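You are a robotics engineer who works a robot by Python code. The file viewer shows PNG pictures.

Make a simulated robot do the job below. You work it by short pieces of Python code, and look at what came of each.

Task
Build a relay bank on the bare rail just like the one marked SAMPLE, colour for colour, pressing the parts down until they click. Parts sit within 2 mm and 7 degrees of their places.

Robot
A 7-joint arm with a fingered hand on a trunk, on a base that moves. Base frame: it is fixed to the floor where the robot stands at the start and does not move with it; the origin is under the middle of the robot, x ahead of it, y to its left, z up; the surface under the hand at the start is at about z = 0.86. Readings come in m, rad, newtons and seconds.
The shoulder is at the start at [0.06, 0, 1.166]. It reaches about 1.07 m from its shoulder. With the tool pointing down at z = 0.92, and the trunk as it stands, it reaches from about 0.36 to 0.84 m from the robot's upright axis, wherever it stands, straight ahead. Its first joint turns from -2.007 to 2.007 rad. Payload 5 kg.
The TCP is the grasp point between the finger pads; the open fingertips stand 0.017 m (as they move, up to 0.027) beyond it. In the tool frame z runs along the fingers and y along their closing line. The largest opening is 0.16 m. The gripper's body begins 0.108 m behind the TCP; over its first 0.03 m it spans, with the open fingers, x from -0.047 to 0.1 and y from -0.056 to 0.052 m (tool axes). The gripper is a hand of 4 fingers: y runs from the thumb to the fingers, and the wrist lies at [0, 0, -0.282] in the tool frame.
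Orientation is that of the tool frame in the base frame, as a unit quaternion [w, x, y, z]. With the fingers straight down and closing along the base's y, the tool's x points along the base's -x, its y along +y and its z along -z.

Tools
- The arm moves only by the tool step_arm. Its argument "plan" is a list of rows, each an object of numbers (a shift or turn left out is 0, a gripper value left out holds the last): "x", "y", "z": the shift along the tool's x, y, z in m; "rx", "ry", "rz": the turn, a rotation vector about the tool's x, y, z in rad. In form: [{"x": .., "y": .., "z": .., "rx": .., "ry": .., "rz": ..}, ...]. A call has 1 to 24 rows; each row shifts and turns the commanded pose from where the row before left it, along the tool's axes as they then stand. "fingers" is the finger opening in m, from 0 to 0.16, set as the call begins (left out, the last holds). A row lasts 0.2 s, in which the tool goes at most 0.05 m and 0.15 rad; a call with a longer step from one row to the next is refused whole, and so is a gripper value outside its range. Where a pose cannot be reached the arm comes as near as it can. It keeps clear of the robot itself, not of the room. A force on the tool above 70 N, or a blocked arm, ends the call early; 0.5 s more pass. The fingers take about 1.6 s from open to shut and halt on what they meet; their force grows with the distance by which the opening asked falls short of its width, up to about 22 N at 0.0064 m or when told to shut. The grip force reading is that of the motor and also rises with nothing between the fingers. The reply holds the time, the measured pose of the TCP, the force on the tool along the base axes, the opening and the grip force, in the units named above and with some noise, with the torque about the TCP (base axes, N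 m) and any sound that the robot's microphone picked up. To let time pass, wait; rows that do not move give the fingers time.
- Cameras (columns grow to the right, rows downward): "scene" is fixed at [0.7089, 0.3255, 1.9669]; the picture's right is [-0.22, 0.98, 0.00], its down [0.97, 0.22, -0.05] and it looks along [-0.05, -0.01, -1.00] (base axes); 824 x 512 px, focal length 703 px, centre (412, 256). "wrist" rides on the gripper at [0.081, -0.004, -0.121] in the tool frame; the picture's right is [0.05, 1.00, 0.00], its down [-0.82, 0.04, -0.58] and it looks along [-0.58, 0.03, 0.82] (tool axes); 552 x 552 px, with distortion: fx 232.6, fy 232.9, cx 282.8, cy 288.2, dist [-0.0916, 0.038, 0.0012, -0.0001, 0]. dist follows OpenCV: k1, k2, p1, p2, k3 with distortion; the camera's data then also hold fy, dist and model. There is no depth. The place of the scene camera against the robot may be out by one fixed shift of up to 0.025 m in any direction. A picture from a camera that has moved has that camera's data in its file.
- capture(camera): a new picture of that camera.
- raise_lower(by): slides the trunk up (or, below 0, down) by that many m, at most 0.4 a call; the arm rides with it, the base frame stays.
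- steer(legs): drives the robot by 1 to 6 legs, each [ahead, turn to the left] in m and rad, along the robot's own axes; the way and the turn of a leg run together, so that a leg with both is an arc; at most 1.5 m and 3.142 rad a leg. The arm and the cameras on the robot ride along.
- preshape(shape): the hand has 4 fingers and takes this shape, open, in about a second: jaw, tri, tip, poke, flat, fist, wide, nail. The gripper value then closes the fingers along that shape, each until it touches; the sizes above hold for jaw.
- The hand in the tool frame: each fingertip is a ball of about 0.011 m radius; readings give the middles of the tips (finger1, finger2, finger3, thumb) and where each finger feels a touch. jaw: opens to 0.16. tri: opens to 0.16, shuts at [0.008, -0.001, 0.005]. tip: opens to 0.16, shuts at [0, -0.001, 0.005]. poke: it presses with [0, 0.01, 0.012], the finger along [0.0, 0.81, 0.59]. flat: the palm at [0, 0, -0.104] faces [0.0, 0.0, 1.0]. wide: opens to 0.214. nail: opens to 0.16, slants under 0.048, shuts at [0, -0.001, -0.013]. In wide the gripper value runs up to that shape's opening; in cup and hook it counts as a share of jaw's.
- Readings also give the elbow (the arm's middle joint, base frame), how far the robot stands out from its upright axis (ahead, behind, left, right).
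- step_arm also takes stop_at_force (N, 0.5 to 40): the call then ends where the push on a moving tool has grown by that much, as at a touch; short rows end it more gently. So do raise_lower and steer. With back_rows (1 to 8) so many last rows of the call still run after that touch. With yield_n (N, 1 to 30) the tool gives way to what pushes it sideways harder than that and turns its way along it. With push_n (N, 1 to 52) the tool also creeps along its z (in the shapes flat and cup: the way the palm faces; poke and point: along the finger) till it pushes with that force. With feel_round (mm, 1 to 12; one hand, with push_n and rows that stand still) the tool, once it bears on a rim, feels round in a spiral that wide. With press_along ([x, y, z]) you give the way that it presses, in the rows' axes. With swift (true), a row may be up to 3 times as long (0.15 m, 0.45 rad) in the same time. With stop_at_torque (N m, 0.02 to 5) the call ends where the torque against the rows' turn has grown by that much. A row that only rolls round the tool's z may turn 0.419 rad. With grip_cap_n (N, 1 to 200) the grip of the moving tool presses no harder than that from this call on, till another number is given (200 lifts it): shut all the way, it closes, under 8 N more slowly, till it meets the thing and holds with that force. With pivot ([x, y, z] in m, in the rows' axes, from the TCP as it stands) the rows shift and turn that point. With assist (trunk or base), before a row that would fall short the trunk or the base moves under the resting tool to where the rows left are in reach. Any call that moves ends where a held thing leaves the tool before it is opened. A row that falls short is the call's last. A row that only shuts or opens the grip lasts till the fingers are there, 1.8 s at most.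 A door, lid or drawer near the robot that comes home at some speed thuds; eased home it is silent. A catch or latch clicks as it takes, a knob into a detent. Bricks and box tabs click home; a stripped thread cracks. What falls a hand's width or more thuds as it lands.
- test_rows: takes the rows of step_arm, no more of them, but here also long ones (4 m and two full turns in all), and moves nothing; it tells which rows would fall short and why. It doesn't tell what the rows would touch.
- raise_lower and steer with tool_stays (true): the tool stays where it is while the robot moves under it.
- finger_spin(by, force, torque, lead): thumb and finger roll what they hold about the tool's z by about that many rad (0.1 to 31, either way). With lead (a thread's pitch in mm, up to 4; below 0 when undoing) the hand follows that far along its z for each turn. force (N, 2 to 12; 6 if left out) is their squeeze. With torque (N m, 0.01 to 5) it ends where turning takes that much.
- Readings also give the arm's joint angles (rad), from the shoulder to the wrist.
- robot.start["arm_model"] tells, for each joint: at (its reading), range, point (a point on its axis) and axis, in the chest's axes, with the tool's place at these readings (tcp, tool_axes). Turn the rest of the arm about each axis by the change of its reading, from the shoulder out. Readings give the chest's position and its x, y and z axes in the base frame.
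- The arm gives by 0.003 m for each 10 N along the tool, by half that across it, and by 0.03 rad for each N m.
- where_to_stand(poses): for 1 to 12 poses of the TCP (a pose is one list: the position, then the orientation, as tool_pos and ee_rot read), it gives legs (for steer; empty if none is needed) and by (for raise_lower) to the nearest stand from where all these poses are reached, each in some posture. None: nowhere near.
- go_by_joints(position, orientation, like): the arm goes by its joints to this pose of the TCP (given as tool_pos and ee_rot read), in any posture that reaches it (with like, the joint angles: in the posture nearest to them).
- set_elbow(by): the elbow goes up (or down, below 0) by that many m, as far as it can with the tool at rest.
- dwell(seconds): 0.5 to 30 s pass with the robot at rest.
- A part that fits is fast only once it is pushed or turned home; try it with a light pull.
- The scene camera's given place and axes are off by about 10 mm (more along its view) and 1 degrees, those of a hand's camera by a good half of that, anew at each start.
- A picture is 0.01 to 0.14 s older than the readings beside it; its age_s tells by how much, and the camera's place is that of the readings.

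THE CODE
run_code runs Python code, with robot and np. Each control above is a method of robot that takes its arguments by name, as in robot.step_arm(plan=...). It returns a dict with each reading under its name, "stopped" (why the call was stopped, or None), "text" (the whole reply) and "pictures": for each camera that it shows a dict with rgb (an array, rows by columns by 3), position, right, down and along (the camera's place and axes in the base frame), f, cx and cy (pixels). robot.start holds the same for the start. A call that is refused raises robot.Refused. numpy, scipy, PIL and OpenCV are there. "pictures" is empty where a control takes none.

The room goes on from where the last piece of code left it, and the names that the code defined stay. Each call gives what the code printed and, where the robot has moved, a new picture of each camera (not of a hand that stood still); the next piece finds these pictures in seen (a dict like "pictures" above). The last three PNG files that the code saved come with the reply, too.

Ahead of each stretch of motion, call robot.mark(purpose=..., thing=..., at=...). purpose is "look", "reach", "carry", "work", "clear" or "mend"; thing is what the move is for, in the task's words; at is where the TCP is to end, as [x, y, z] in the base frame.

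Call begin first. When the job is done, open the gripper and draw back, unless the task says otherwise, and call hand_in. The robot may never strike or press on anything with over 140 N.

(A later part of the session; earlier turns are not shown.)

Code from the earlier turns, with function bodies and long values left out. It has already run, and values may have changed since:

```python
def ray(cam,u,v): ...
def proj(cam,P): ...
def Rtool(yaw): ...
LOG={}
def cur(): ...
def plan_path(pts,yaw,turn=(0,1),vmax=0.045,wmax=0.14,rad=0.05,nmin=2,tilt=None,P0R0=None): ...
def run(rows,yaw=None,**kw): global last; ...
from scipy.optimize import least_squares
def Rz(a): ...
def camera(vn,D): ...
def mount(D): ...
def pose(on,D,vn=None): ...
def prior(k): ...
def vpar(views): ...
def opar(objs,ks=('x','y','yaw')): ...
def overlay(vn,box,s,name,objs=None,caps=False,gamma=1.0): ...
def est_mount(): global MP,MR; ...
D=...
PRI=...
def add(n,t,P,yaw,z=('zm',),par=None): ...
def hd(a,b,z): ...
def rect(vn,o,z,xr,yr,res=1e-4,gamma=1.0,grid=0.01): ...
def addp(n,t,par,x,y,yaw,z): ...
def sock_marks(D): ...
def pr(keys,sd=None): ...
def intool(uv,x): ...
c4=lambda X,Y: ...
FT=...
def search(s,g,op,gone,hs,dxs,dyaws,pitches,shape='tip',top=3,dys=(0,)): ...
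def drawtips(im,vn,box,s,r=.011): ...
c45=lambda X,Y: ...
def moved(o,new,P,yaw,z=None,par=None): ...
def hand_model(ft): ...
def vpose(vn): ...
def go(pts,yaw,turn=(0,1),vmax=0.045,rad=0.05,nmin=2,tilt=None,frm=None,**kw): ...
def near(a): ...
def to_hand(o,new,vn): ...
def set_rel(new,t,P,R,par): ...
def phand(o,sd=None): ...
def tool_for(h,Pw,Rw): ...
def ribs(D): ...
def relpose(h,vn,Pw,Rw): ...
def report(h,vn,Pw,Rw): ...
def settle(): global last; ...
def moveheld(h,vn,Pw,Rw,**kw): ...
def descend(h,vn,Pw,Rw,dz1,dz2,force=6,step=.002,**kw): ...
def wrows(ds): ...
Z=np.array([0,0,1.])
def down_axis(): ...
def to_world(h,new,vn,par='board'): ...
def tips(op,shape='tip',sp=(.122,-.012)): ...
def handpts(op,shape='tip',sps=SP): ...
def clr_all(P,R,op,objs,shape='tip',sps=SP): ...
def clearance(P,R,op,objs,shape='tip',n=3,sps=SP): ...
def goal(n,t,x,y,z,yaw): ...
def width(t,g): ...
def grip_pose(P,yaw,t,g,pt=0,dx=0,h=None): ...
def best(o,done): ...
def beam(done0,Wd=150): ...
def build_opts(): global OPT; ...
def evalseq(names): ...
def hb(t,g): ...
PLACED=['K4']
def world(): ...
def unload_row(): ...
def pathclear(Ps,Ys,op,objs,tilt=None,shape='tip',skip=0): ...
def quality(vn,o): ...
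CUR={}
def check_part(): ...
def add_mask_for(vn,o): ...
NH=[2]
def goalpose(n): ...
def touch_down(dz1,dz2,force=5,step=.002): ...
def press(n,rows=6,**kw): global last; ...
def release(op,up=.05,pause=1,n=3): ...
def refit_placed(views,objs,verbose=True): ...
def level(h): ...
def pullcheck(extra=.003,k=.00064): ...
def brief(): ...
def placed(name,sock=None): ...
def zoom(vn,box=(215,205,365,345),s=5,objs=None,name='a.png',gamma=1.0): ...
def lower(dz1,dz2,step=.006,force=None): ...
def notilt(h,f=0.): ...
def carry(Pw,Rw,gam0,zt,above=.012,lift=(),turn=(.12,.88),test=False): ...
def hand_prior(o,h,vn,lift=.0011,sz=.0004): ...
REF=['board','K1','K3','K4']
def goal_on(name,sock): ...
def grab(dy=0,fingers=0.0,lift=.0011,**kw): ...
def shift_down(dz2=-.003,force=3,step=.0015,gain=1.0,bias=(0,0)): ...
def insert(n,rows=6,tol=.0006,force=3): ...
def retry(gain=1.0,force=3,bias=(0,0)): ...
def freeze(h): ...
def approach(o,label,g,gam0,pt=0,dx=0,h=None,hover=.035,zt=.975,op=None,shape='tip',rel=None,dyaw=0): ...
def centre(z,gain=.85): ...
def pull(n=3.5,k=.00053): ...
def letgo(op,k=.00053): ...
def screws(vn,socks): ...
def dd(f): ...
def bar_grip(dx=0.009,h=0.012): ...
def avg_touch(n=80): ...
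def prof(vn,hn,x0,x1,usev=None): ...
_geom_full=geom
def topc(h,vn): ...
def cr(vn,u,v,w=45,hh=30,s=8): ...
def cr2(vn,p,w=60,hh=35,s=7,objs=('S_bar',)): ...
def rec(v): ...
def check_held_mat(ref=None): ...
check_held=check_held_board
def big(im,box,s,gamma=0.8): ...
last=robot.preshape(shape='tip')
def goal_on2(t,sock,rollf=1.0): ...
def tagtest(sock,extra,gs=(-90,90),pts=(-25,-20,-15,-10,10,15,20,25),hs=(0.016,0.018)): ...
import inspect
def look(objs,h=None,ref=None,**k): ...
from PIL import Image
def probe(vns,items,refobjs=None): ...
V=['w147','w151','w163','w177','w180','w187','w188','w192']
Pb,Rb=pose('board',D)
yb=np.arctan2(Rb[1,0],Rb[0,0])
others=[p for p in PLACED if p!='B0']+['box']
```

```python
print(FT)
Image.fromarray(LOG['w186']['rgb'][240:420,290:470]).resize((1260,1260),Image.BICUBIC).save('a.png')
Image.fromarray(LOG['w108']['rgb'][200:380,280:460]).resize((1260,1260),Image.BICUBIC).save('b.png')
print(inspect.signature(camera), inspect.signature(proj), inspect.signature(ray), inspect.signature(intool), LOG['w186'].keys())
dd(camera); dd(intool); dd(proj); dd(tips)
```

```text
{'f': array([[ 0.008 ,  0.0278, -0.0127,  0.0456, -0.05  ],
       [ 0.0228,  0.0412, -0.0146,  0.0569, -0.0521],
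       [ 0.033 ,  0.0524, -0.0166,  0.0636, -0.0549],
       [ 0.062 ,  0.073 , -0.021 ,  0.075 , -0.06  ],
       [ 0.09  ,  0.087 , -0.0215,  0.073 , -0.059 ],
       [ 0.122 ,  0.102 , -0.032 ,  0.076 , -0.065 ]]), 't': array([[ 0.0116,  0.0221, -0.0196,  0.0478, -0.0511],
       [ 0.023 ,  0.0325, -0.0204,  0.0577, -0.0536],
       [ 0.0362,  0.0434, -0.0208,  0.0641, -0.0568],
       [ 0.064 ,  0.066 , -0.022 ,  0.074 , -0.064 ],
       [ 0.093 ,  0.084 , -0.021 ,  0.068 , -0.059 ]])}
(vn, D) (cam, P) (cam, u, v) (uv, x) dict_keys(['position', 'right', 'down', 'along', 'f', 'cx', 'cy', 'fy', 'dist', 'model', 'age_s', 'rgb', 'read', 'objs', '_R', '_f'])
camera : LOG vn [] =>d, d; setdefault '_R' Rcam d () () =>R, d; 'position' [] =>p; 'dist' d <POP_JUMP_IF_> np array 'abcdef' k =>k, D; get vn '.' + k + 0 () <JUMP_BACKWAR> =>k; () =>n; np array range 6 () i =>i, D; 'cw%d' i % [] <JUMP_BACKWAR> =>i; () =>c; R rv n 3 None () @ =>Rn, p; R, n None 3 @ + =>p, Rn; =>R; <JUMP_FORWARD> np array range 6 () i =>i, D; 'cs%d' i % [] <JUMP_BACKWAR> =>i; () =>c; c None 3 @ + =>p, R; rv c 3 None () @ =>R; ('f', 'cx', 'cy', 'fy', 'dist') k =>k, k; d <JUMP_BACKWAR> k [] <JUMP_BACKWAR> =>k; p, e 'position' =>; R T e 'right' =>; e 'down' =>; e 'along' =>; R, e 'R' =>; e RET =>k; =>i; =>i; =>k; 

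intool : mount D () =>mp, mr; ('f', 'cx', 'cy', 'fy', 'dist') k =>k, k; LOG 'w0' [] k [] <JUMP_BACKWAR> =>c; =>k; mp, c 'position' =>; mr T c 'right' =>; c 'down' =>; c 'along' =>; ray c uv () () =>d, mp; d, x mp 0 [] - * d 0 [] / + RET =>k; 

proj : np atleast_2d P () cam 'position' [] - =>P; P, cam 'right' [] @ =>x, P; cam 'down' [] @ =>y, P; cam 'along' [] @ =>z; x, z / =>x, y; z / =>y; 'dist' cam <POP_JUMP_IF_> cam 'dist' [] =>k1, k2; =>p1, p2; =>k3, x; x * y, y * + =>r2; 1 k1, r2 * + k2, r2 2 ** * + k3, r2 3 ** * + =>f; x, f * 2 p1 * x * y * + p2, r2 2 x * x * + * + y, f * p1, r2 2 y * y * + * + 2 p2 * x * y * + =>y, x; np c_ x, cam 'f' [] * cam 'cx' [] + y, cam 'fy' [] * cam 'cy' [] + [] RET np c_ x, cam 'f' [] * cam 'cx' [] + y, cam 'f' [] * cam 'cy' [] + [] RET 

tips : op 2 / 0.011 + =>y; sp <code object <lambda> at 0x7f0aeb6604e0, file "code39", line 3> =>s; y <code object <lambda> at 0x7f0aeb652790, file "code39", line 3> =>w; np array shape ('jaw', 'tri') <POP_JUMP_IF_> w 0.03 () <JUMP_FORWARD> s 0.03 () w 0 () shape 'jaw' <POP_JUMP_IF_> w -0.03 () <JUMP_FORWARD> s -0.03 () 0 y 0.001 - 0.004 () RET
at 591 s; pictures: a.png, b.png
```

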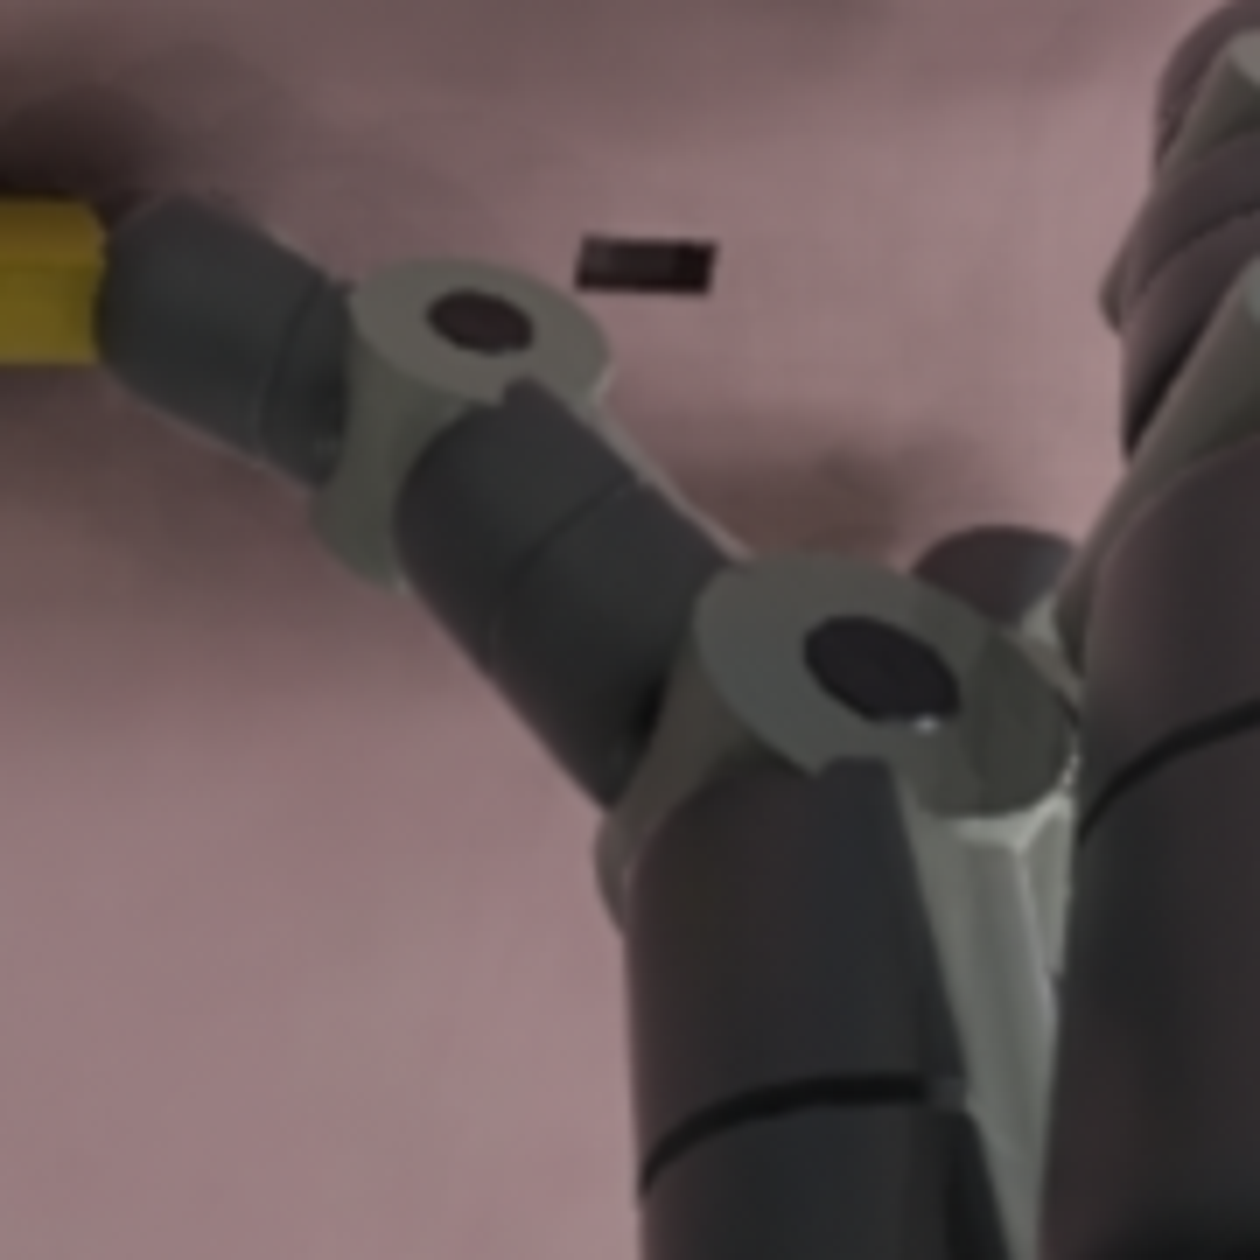

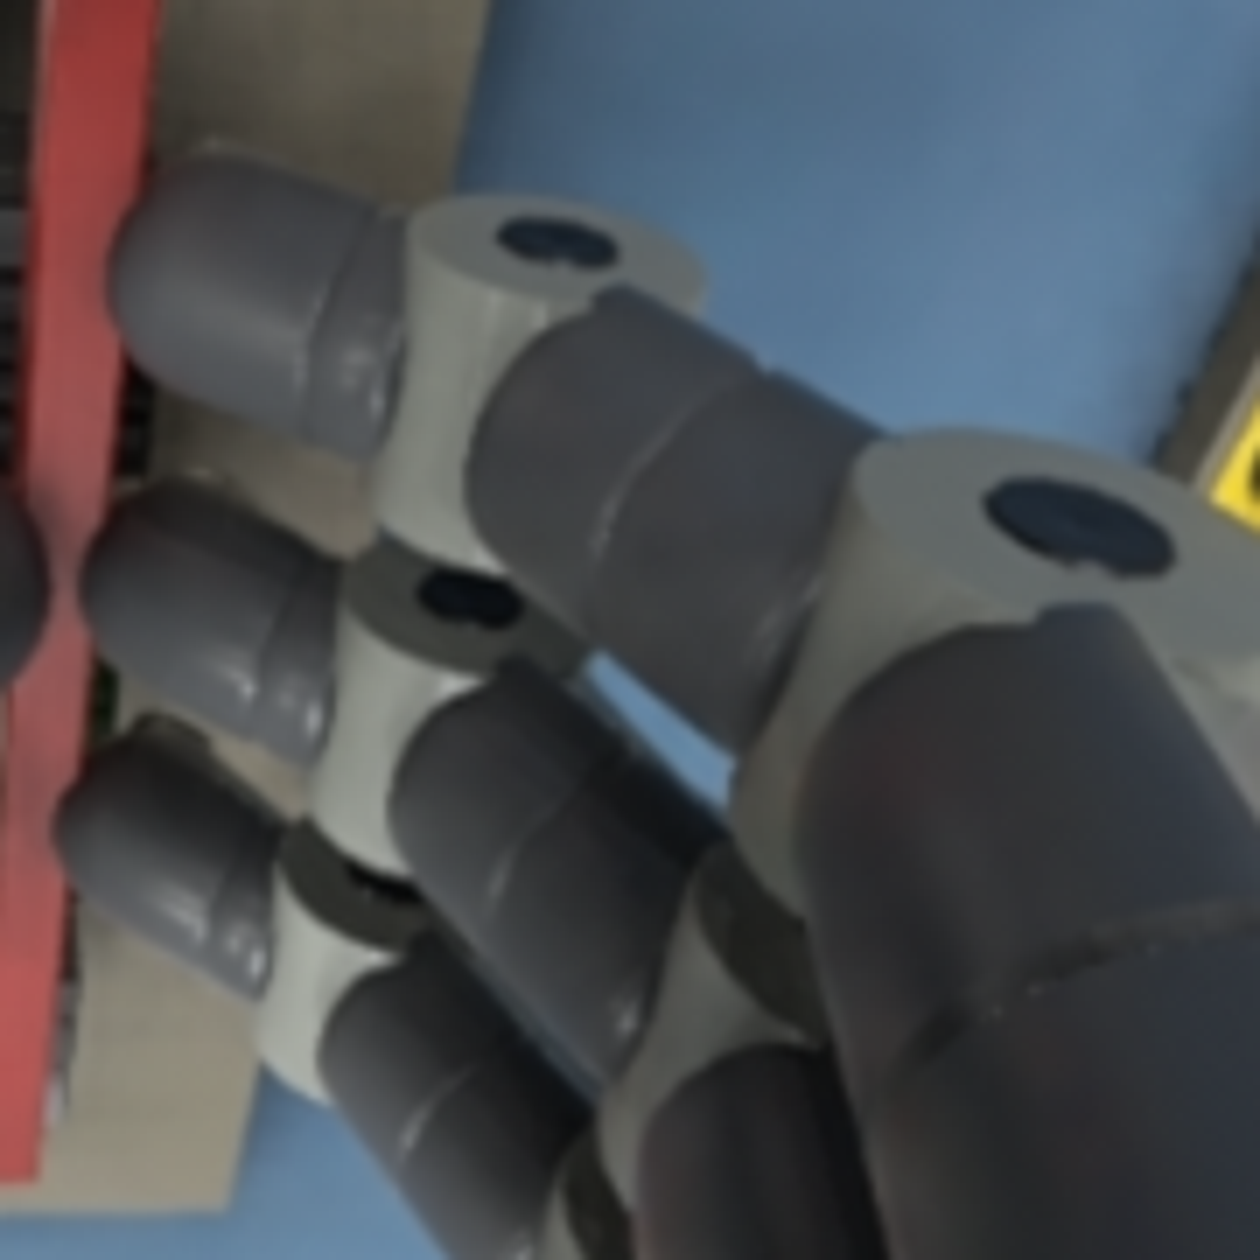

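```python
import cv2
mp,mr=mount(D)
c={k:LOG['w0'][k] for k in('f','cx','cy','fy','dist')}; c['position']=mp; c['right'],c['down'],c['along']=mr.T
obs=np.array([[280+558/7-.5,200+243/7-.5],[280+470/7-.5,200+600/7-.5]])
f=lambda p:(proj(c,np.array([[.03+p[0],p[1],p[2]],[p[0],p[1],p[2]]]))-obs).ravel()
s=least_squares(f,[.012,.035,-.013]); print(s.x*1000,s.fun)
a,ky,kz=s.x
im=cv2.resize(LOG['w108']['rgb'][200:380,280:460],None,fx=7,fy=7,interpolation=cv2.INTER_CUBIC).copy()
th=np.linspace(0,2*np.pi,60)
for x0 in(.03,0,-.03):
    for sx,col in((1,(0,255,255)),(-1,(255,255,0))):
        X=np.c_[np.full(60,x0+sx*(a-.0005)),ky+.0115*np.cos(th),kz+.0115*np.sin(th)]
        for u,v in proj(c,X): cv2.circle(im,(int((u+.5-280)*7),int((v+.5-200)*7)),2,col,-1)
Image.fromarray(im).save('a.png')
print(LOG['w108']['read'].get('fingertips') if isinstance(LOG['w108']['read'],dict) else None)
```

```text
[ 12.1772  30.6825 -15.1976] [ 0.0211  0.0051 -0.0242 -0.0061]
[[0.0297, 0.0104, 0.0058], [0.0, 0.0113, 0.0057], [-0.0302, 0.0117, 0.0059], [-0.001, -0.0149, 0.0041]]
at 591 s; pictures: a.png
```

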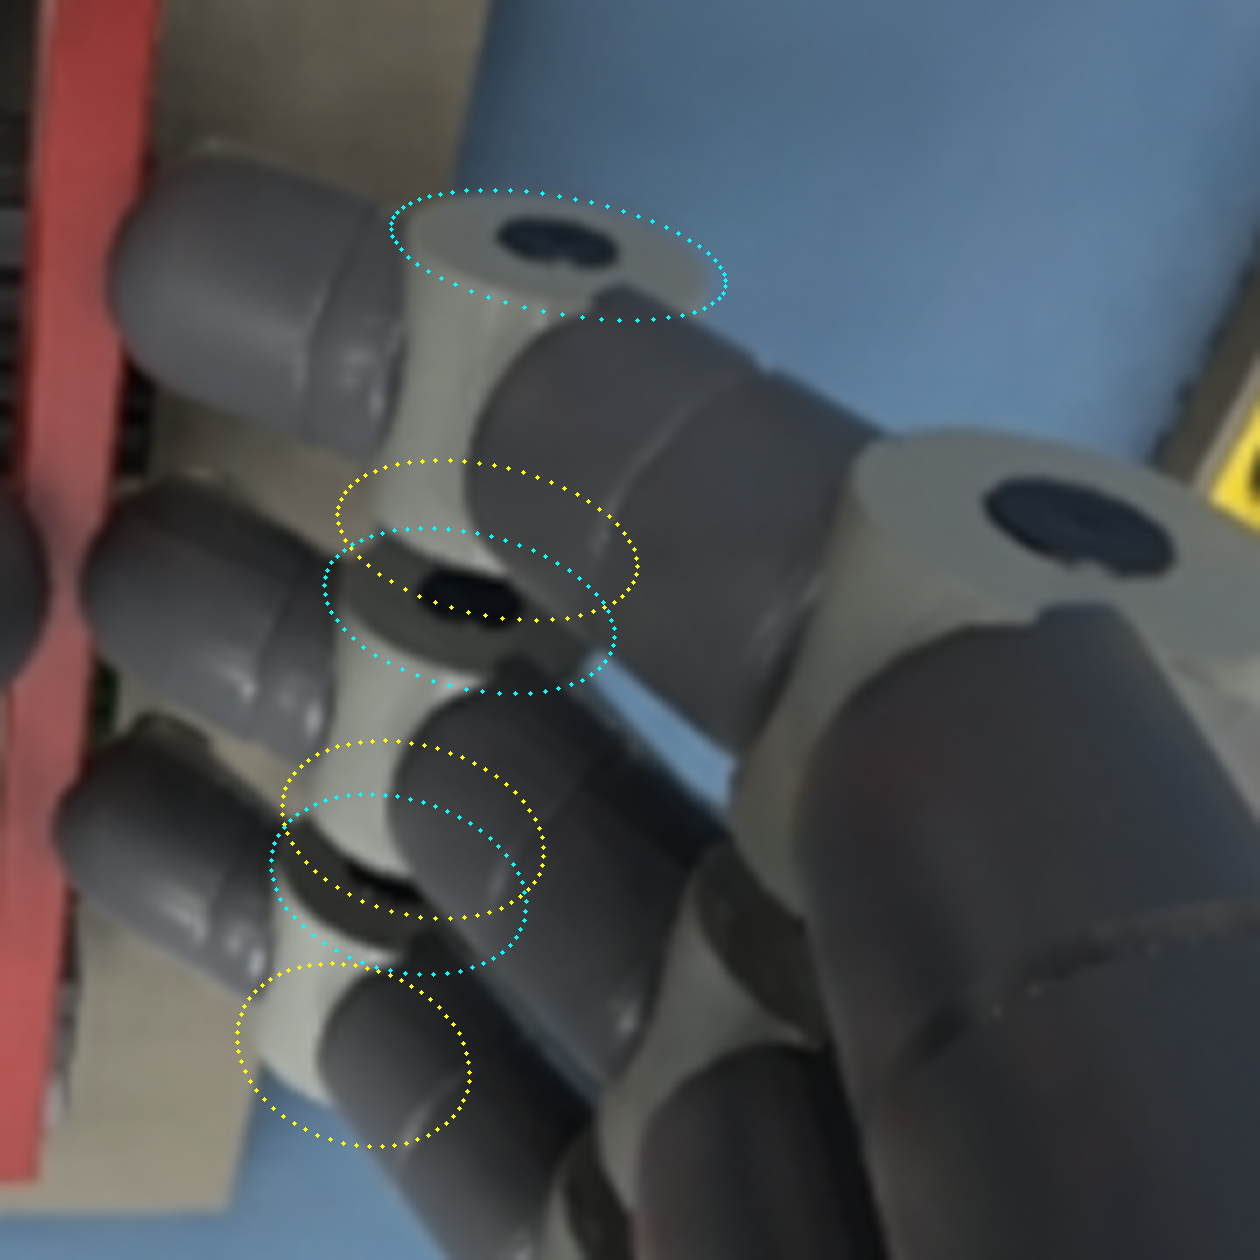

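```python
def geom(*a,**k):
    g=_geom_full(*a,**k)
    return (g[0],[]) if a and a[0]=='rel' else g
V=['w147','w151','w163','w177','w180','w187','w188','w192']
probe(V,[('R2',['x','y','z','rx','ry']),('R3',['x','y','z','rx','ry']),('C3',['x','y','z','rx','ry']),('R1',['x','y','z','rx','ry']),('C1',['x','y','z','rx','ry']),('T1',['x','y','z']),('T3',['x','y','z'])],refobjs=['board','K1','K3','K4','E4'])
geom=_geom_full
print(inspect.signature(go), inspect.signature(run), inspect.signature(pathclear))
gam=yb+np.pi/2-2*np.pi
Rg=Rtool(gam)
Pg=Pb+Rb@np.array([.03145,-.0004,.0378])-Rg[:,2]*.005+Rg[:,1]*.0008
P0,R0,y0=cur()
zt=.99
pts=[np.r_[P0[:2],zt],np.r_[Pg[:2],zt],Pg+Z*.043]
rows,Ps,Ys=plan_path(pts,gam,turn=(.05,.85),tilt=(0,0,0),rad=.035)
print(len(rows),np.degrees(gam),Pg)
print(pathclear(Ps,Ys,.016,PLACED+['box'],shape='tip'))
for p,y in zip(Ps,Ys): print(np.round(p,4),round(float(np.degrees(y)),1))
t=robot.test_rows(plan=(rows+[dict(z=.043)]))['text']; print(t)
```

```text
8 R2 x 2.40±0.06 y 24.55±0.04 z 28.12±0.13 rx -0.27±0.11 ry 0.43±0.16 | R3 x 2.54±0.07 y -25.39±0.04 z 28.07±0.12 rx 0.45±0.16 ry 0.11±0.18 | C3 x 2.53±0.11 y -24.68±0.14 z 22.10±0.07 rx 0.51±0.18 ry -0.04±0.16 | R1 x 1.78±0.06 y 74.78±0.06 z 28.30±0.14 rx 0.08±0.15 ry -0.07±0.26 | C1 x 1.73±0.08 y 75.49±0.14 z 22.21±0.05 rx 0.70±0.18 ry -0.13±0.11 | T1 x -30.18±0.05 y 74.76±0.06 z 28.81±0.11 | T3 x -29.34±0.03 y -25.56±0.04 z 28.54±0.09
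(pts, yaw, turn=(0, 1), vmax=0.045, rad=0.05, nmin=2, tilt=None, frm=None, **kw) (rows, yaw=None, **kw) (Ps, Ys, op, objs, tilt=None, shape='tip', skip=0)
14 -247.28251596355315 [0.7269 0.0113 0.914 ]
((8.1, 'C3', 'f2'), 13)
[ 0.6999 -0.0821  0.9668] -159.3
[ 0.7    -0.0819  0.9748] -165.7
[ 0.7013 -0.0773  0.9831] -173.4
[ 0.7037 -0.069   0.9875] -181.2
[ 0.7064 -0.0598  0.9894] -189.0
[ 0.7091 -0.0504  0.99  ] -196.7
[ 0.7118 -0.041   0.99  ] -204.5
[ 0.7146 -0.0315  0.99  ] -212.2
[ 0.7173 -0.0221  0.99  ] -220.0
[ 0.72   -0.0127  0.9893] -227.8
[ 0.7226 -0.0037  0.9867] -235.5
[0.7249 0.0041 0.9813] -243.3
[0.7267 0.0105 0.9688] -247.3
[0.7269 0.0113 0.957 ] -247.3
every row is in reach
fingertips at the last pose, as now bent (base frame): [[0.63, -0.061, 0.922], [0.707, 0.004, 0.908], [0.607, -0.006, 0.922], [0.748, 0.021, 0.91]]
at 591 s; pictures: scene, wrist
```

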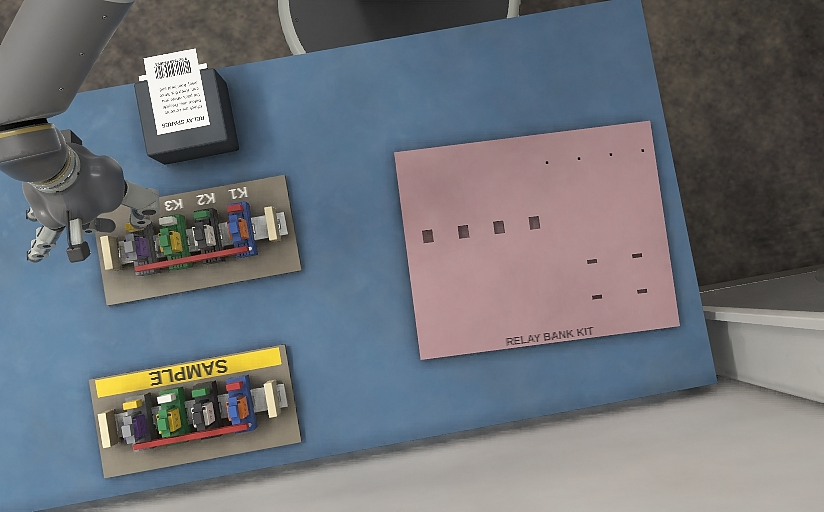

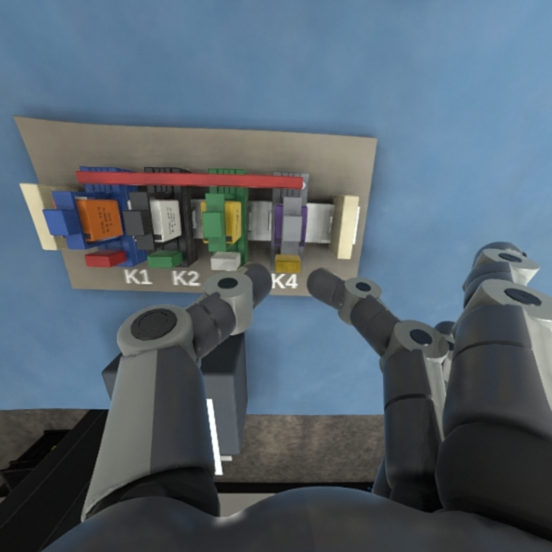

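```python
for k,v in {'R2.y':.02455,'R2.x':.0024,'R3.y':-.0254,'C3.y':-.0249}.items():
    D[k]=v
    if k in PRI: PRI[k]=(v,PRI[k][1])
robot.mark(purpose='reach', thing='red bar', at=[round(float(x),4) for x in Pg])
run(rows,gam,fingers=.016); brief(); settle()
vn=look(PLACED+['board'],ref=REF,rngs=(7,5,3,2,1.5))
Pv,Rv,yv=vpose(vn)
print('tcp in board',np.round(Rb.T@(Pv-Pb)*1000,2),'goal',np.round(Rb.T@(Pg-Pb)*1000,2),'yaw err',np.degrees((yv-gam+np.pi)%(2*np.pi)-np.pi), last['fingertips'])
for o in ['board','K2','K3','R2','R3','B0']: print(o,quality(vn,o))
zoom(vn,box=(190,150,390,350),s=4,objs=['K2','K3','R2','R3','B0','C2','C3'],name='a.png')
```

```text
t 594.0 P [0.7264 0.0117 0.9582] yaw -247.54 tilt [ 0.001  -0.0013] F [-0.5, 0.1, -0.4]  M [0.02, 0.0, 0.0] op 0.0173 g 0.1 
w193 view corr [-1.4  -1.37 -0.42  0.54  1.17  0.01]
tcp in board [29.33  0.97 85.99] goal [30.65 -0.4  42.8 ] yaw err -0.09068891973332999 [[0.0304, 0.1218, -0.012], [0.0003, 0.0185, 0.0065], [-0.0299, 0.1247, -0.0144], [-0.0005, -0.0201, 0.0039]]
board (130, 0.88, 0.16)
K2 (91, 0.67, 0.34)
K3 (133, 0.61, 0.39)
R2 (30, 0.87, 0.21)
R3 (58, 0.83, 0.33)
B0 (296, 0.86, 0.27)
at 594 s; pictures: scene, wrist, a.png
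```

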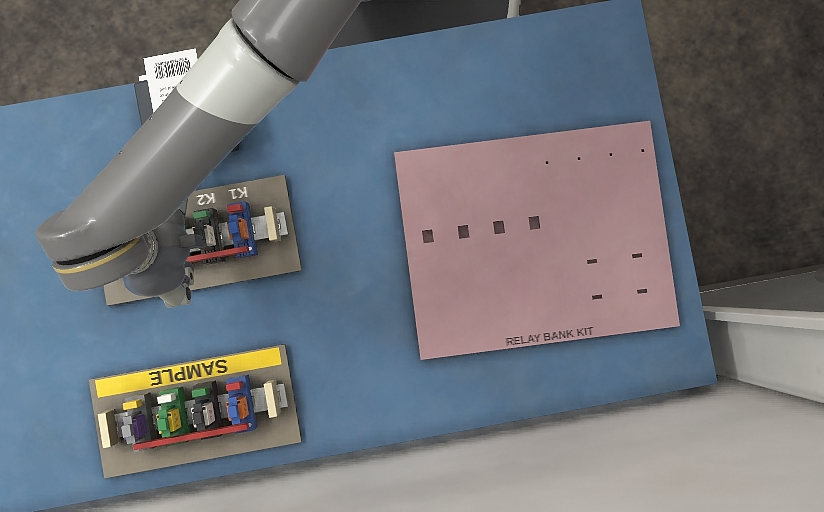

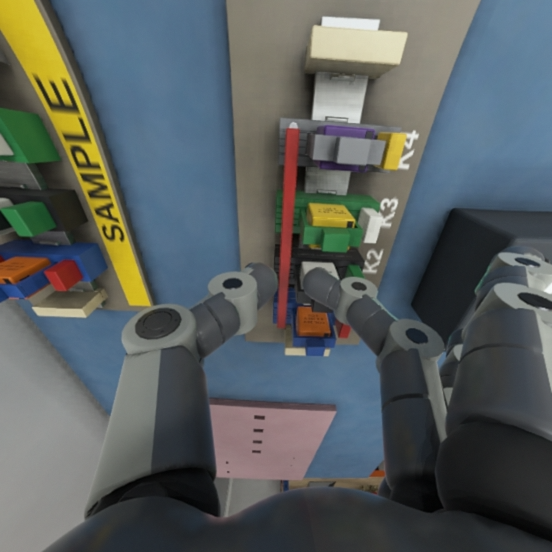

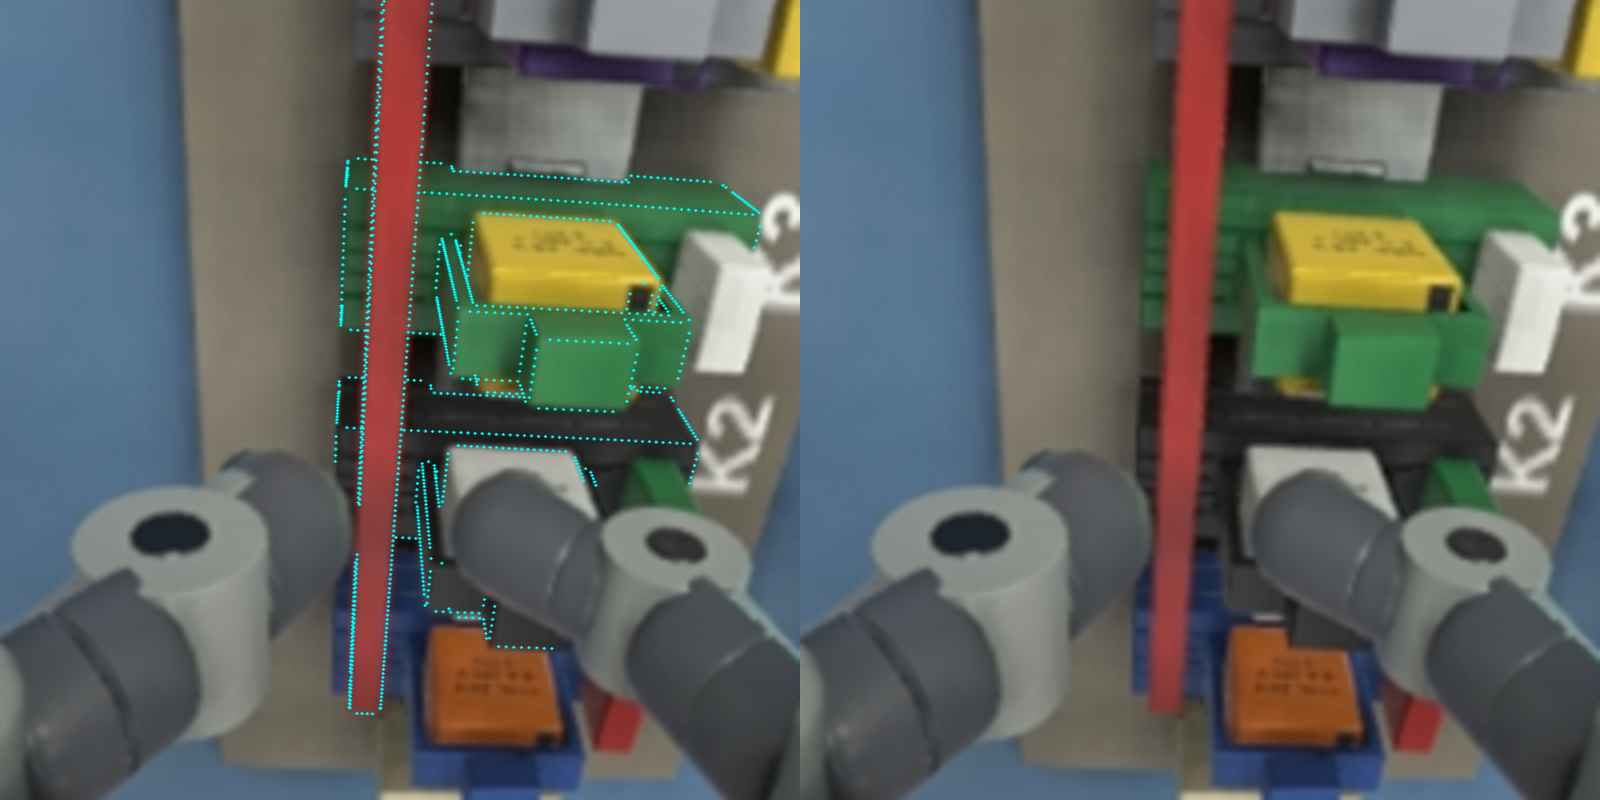

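```python
Bp=lambda u,v,z: Pb+Rb@np.array([u,v,z])/1000
go([Bp(30.5,-0.3,79),Bp(30.5,-0.3,60)],gam,frm=vn,vmax=.008,rad=.003,tilt=(0,0,0),stop_at_force=3)
settle()
vn=look(PLACED+['board'],ref=REF,rngs=(7,5,3,2,1.5))
Pv,Rv,yv=vpose(vn)
print('tcp in board',np.round(Rb.T@(Pv-Pb)*1000,2),'yaw err',np.degrees((yv-gam+np.pi)%(2*np.pi)-np.pi), last['fingertips'])
print([np.round(Rb.T@(Pv+Rv@np.array(t)-Pb)*1000,1) for t in last['fingertips']])
for o in ['board','K2','K3','R2','R3','B0']: print(o,quality(vn,o))
```

```text
t 596.1 P [0.7269 0.0111 0.9323] yaw -247.53 tilt [ 0.0006 -0.0001] F [0.0, -0.4, 0.4]  M [-0.03, -0.01, 0.0] op 0.0173 g 0.1 
w194 view corr [-0.92 -0.75  0.97 -1.37  2.02 -0.05]
tcp in board [29.98 -0.18 60.06] yaw err -0.09792256799172037 [[0.0304, 0.1218, -0.012], [0.0003, 0.0185, 0.0065], [-0.0299, 0.1247, -0.0144], [-0.0005, -0.0201, 0.0039]]
[array([-91.8, -30.4,  72.3]), array([11.5, -0.4, 53.6]), array([-94.6,  29.9,  74.8]), array([50.1,  0.3, 56.1])]
board (125, 0.85, 0.16)
K2 (49, 0.67, 0.32)
K3 (155, 0.63, 0.4)
R2 (7, 0.71, 0.41)
R3 (65, 0.82, 0.33)
B0 (358, 0.67, 0.35)
at 597 s; pictures: scene, wrist
```

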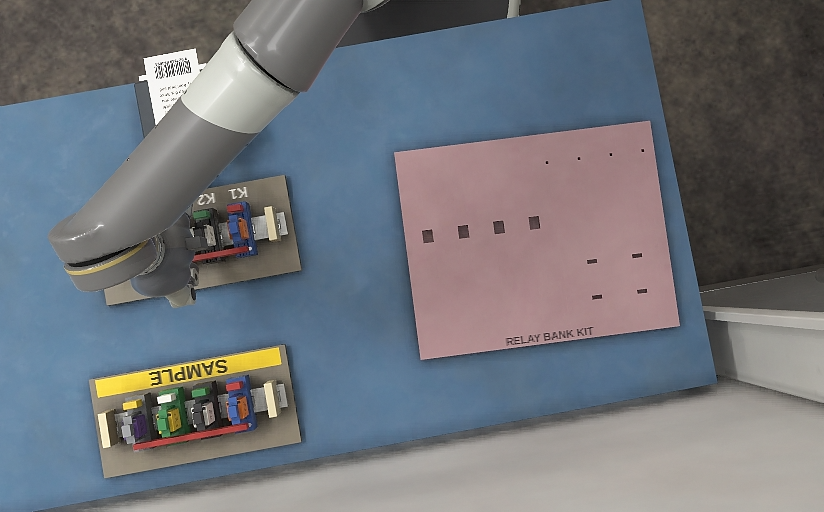

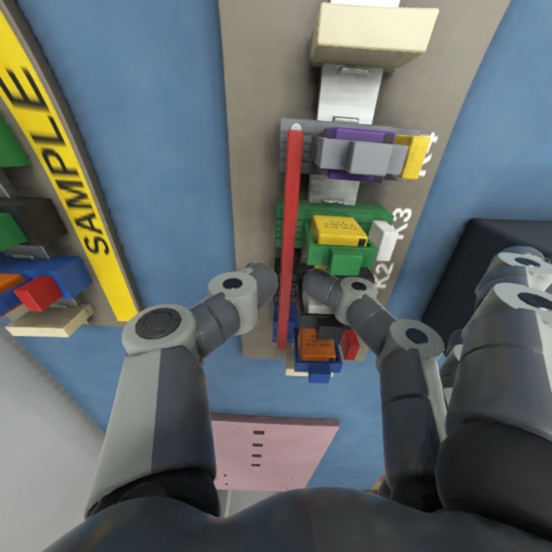

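```python
go([Bp(30.6,-0.25,54),Bp(30.6,-0.25,42.4)],gam,frm=vn,vmax=.007,rad=.003,tilt=(0,0,0),stop_at_force=3)
if not last['stopped']:
    run([{},{}],fingers=0.0); brief()
    vn=look(PLACED+['board'],ref=REF,rngs=(7,5,3,2,1.5))
    Pv,Rv,yv=vpose(vn)
    print('tcp in board',np.round(Rb.T@(Pv-Pb)*1000,2),'yaw err',np.degrees((yv-gam+np.pi)%(2*np.pi)-np.pi), last['fingertips'])
    print([np.round(Rb.T@(Pv+Rv@np.array(t)-Pb)*1000,1) for t in last['fingertips']])
```

```text
t 598.0 P [0.7284 0.0109 0.9137] yaw -246.92 tilt [-0.    -0.002] F [-0.1, 0.5, -0.5]  M [-0.02, -0.01, 0.02] op 0.0173 g 0.1 
t 599.8 P [0.7283 0.0107 0.9136] yaw -246.92 tilt [-0.0004 -0.0004] F [-0.6, -0.7, 0.8] [-0.38, 0.07, 0.06] M [0.02, 0.02, -0.03] op 0.0055 g 22.4 
    ['touch: [-, [0.0002, 0.0036, 0.0057], -, [0.0008, -0.0046, 0.0031]]']
w195 view corr [-0.75 -1.14 -0.8  -0.97  1.88  2.9 ]
tcp in board [30.7  -0.52 41.65] yaw err 0.39179360480615316 [[0.0296, 0.1052, 0.0], [-0.0005, 0.0114, 0.0067], [-0.0306, 0.1049, -0.0008], [-0.0004, -0.0139, 0.0039]]
[array([-74.3, -30.8,  41.9]), array([19.3, -0.1, 35. ]), array([-74.4,  29.4,  42.8]), array([44.6, -0. , 37.7])]
at 600 s; pictures: scene, wrist
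```

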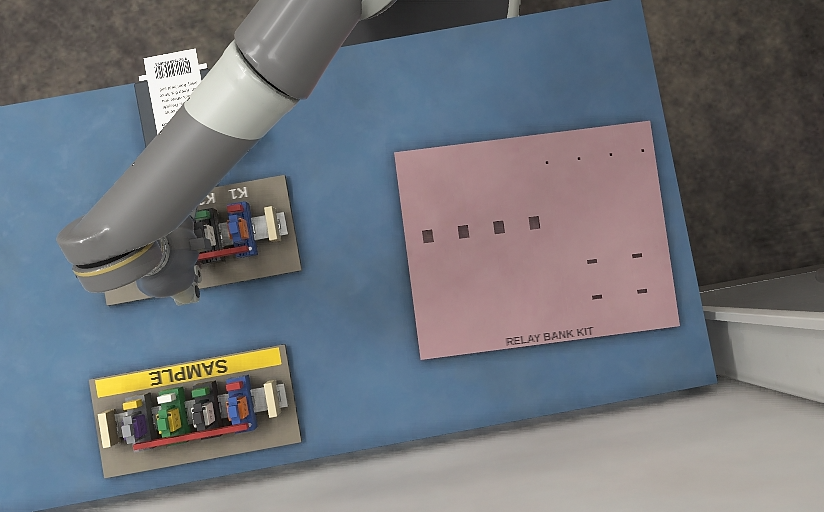

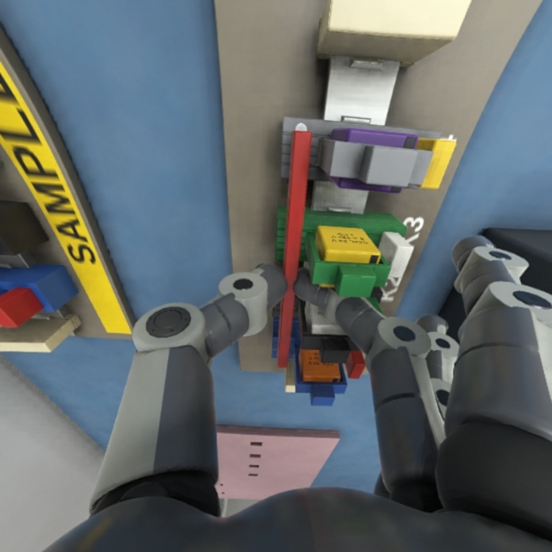

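```python
CUR.update(label='red bar',pt=0,shape='tip')
robot.mark(purpose='work', thing='red bar', at=[round(float(x),4) for x in Bp(30.7,-0.3,41)])
dd(down_axis)
s=press(18,5); print(s)
```

```text
down_axis : cur () 1 [] T Z @ x =>x; float x () <JUMP_BACKWAR> =>x; RET =>x; 

t 601.0 P [0.7291 0.0108 0.9115] yaw -246.91 tilt [0.0035 0.0025] F [-1.3, 0.8, 17.1] [-1.23, 0.59, 13.36] M [0.02, 0.11, -0.01] op 0.0064 g 21.7 
    ['touch: [-, [0.0001, 0.0036, 0.0047], -, [-0.0009, -0.005, 0.0026]]']
False
at 601 s; pictures: scene, wrist
```

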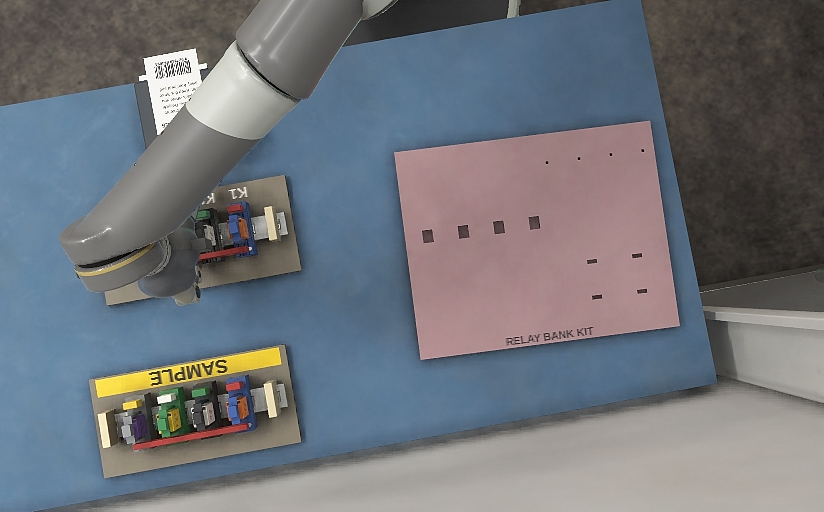

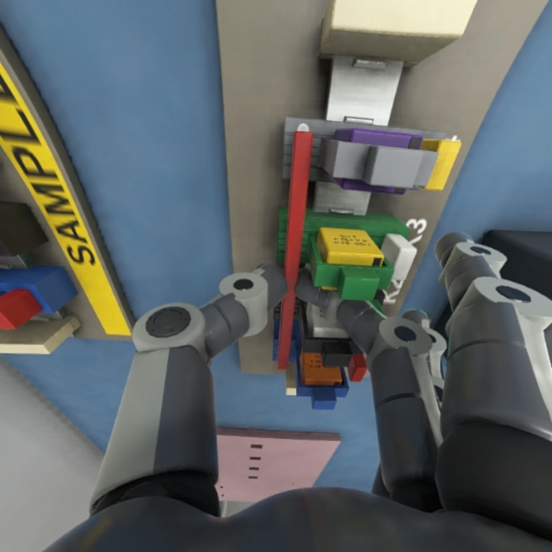

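```python
print(last['fingertips']); print(last['text'])
vn=look(PLACED+['board'],ref=REF,rngs=(7,5,3,2,1.5))
Pv,Rv,yv=vpose(vn)
print('tcp in board',np.round(Rb.T@(Pv-Pb)*1000,2),'yaw err',np.degrees((yv-gam+np.pi)%(2*np.pi)-np.pi))
print([np.round(Rb.T@(Pv+Rv@np.array(t)-Pb)*1000,1) for t in last['fingertips']])
for v in ['w186','w190','w191','w194','w195',vn]: print(v,LOG[v]['read']['fingertips'])
```

```text
[[0.0295, 0.0979, 0.0043], [-0.0003, 0.0105, 0.0049], [-0.0295, 0.0948, 0.005], [-0.0001, -0.0119, 0.0035]]
time: 601.0
tool_pos: [0.7295, 0.0108, 0.9117]
ee_rot: [-0.001, 0.834, -0.551, 0.002]
contact_force: [-1.3, 0.8, 17.1]
mean force: [-1.23, 0.59, 13.36]
moment: [0.02, 0.11, -0.01]
opening: 0.0064
grasp_force: 21.7
shape: tip
fingertips: [[0.0295, 0.0979, 0.0043], [-0.0003, 0.0105, 0.0049], [-0.0295, 0.0948, 0.005], [-0.0001, -0.0119, 0.0035]]
touch: [-, [0.0001, 0.0036, 0.0047], -, [-0.0009, -0.005, 0.0026]]
joint angles: [0.337, 1.098, -0.794, 1.155, 0.367, 1.384, 1.703]
elbow: [0.4144, 0.2138, 1.3202]
joints allow a turn about the tool's z of: [2.094, -5.411]
trunk travel left (down, up): [-0.775, 0.215]
robot x, y, heading: [0.0081, 0.162, 0.479]
stands out: [0.648, 0.302, 0.345, 0.576]
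chest position: [0.0011, 0.1626, 1.1657]
chest axes: [[0.8869, 0.462, 0.001], [-0.462, 0.8869, -0.0009], [-0.0013, 0.0004, 1.0]]
w196 view corr [-1.31 -1.19  1.17 -1.8   1.23  1.85]
tcp in board [31.51 -0.59 39.25] yaw err 0.43604299273792896
[array([-66.2, -30.8,  35.1]), array([21. , -0.4, 34.4]), array([-63.5,  28.2,  34.2]), array([43.4, -0.4, 35.7])]
w186 [[0.0298, 0.1077, -0.0005], [-0.0002, 0.0174, 0.0058], [-0.0301, 0.1077, -0.0015], [-0.0003, -0.0192, 0.003]]
w190 [[0.0298, 0.1077, -0.0005], [0.0002, 0.0168, 0.0049], [-0.0301, 0.1077, -0.0015], [-0.0003, -0.0192, 0.003]]
w191 [[0.0298, 0.1077, -0.0005], [0.0002, 0.0168, 0.0049], [-0.0301, 0.1077, -0.0015], [-0.0001, -0.0187, 0.0046]]
w194 [[0.0304, 0.1218, -0.012], [0.0003, 0.0185, 0.0065], [-0.0299, 0.1247, -0.0144], [-0.0005, -0.0201, 0.0039]]
w195 [[0.0296, 0.1052, 0.0], [-0.0005, 0.0114, 0.0067], [-0.0306, 0.1049, -0.0008], [-0.0004, -0.0139, 0.0039]]
w196 [[0.0295, 0.0979, 0.0043], [-0.0003, 0.0105, 0.0049], [-0.0295, 0.0948, 0.005], [-0.0001, -0.0119, 0.0035]]
at 601 s; pictures: none, as the robot has not moved
```

```python
F=np.array(last['contact_force']); k=.00053
d=F*np.array([.00025,.00025,k])+Z*3*k
run(wrows([d*.5,d*.5,d*0,d*0]),fingers=.0031); brief(); print(last['fingertips'])
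vn=look(PLACED+['board'],ref=REF,rngs=(7,5,3,2,1.5))
Pv,Rv,yv=vpose(vn)
print('tcp in board',np.round(Rb.T@(Pv-Pb)*1000,2),'yaw err',np.degrees((yv-gam+np.pi)%(2*np.pi)-np.pi))
probe([vn],[('B0',['x','z','ry','yaw'])])
```

```text
t 601.9 P [0.7285 0.011  0.9125] yaw -246.90 tilt [-0.0017 -0.0007] F [-0.1, 0.3, 0.4] [-0.33, -0.28, 0.67] M [-0.02, 0.02, -0.02] op 0.0062 g 22.3 
    ['touch: [-, [-0.0002, 0.0037, 0.0048], -, [0.0005, -0.0039, 0.003]]']
[[0.0295, 0.0979, 0.0043], [-0.0003, 0.0105, 0.0049], [-0.0295, 0.0948, 0.005], [0.0001, -0.0138, 0.0033]]
w197 view corr [-1.44 -0.37 -0.62 -0.6   2.38  1.22]
tcp in board [31.   -0.53 40.48] yaw err 0.362541737254076
['w197'] B0 x 30.30±0.06 z 26.62±0.51 ry -1.21±0.39 yaw 90.09±0.05
at 602 s; pictures: scene, wrist
```

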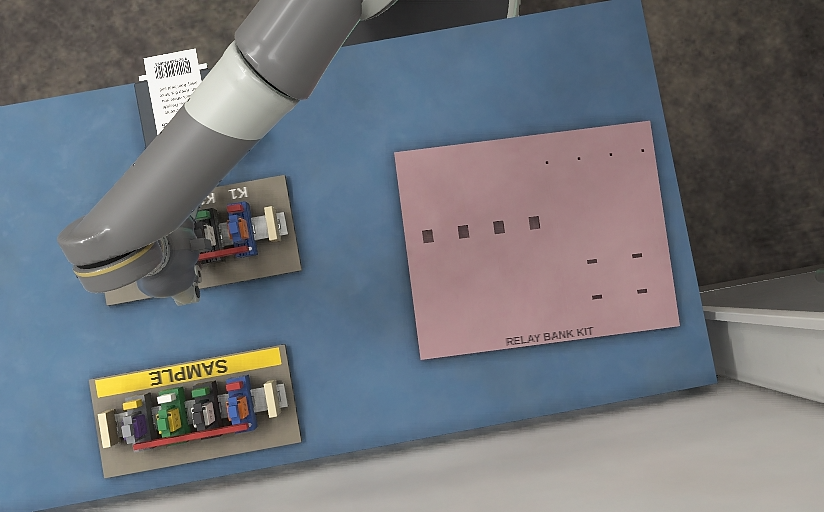

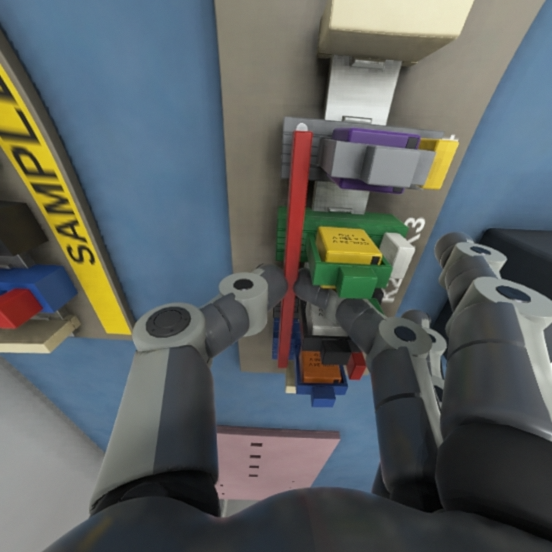

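```python
run(wrows([Z*.002,Z*0,Z*0,Z*0])); brief(); print(last['fingertips'])
vn=look(PLACED+['board'],ref=REF,rngs=(7,5,3,2,1.5))
Pv,Rv,yv=vpose(vn)
print('tcp in board',np.round(Rb.T@(Pv-Pb)*1000,2),'yaw err',np.degrees((yv-gam+np.pi)%(2*np.pi)-np.pi))
probe([vn],[('B0',['x','z','ry','yaw'])])
```

```text
t 602.8 P [0.7282 0.011  0.9148] yaw -246.90 tilt [-0.0015 -0.0005] F [0.0, -0.3, 0.2] [-0.74, -0.31, -0.18] M [-0.04, 0.05, 0.02] op 0.006 g 22.3 
    ['touch: [-, [-0.0003, 0.0042, 0.0057], -, [0.0002, -0.0041, 0.0032]]']
[[0.0295, 0.0979, 0.0043], [-0.0003, 0.0105, 0.0049], [-0.0295, 0.0948, 0.005], [0.0001, -0.0138, 0.0033]]
w198 view corr [-1.08 -0.4   1.98 -1.89  2.96  1.87]
tcp in board [30.91 -0.55 42.75] yaw err 0.35305288877296404
['w198'] B0 x 30.46±0.07 z 31.26±0.63 ry -2.31±0.48 yaw 89.93±0.06
at 603 s; pictures: scene, wrist
```

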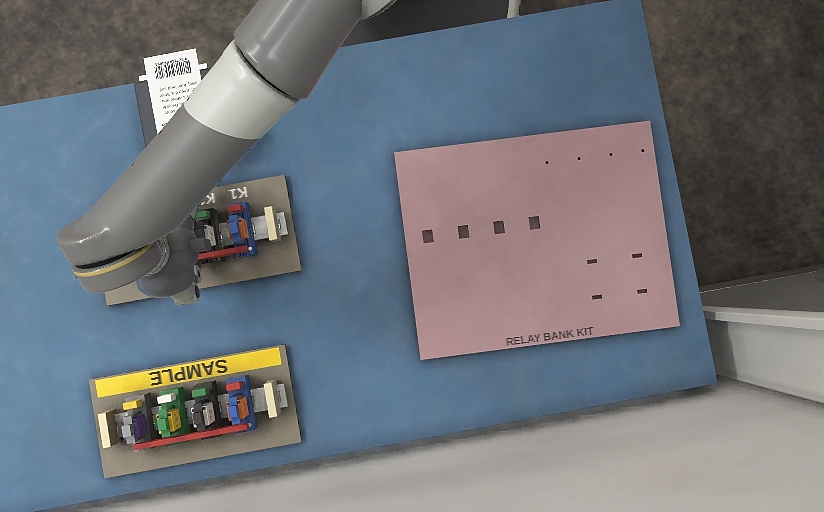

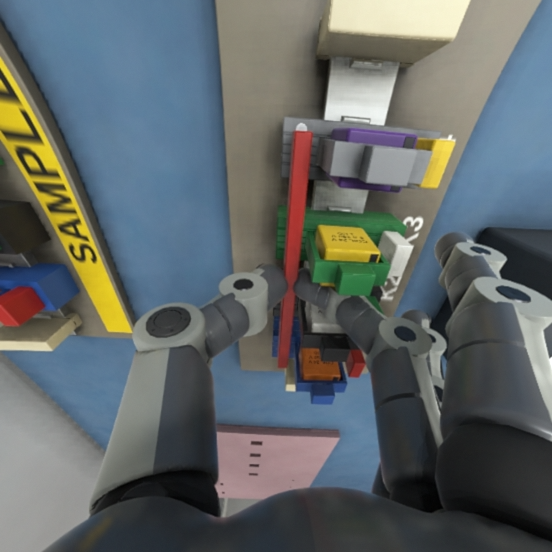

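```python
h='h%d'%NH[0]; NH[0]+=1
D['B0.x']=.0312
hand_prior('B0',h,'w197',0.0)
PLACED.remove('B0')
Pw=Pb+Rb@np.array([.0311,-.0001,.0279]); Rw=Rb@Rz(np.pi/2)
CUR.update(o='B0',t='bar',h_=h,Pw=Pw,Rw=Rw,g=0,vn='w198')
phand(h)
robot.mark(purpose='mend', thing='red bar', at=[round(float(x),4) for x in Bp(30.9,-0.5,51.5)])
run(wrows([Z*.003,Z*.003,Z*.0027,Z*0,Z*0]),stop_at_force=4); brief(); print(last['fingertips'])
check_held()
zoom(CUR['vn'],box=(230,110,350,385),s=4,objs=['K2','K3','K4','K1',h],name='a.png')
```

```text
h24 {'x': 0.0, 'y': 0.06, 'z': -12.48, 'yaw': -0.19, 'rx': -0.19, 'ry': -0.08} 
t 604.0 P [0.7287 0.0103 0.9229] yaw -246.91 tilt [-0.0017 -0.0007] F [1.2, 0.9, -1.2] [-0.17, 0.18, -0.38] M [0.03, -0.01, -0.02] op 0.006 g 22.0 
    ['touch: [-, [0.0009, 0.0043, 0.0047], -, [0.0001, -0.0041, 0.0034]]']
[[0.0295, 0.0979, 0.0043], [-0.0003, 0.0105, 0.0049], [-0.0295, 0.0948, 0.005], [0.0001, -0.0138, 0.0033]]
w199 view corr [-0.98 -0.07  0.96 -1.06  2.62  0.47]
h24 {'x': -0.19, 'y': -0.78, 'z': -12.49, 'yaw': -0.28, 'rx': -4.71, 'ry': -0.06} [0.06, 0.05, 0.3, 0.04, 0.23, 0.25]
quality (362, 0.83, 0.2)
offset mm [-1.08 -0.75 11.25] deg [-4.53 -0.14  0.1 ]
at 604 s; pictures: scene, wrist, a.png
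```

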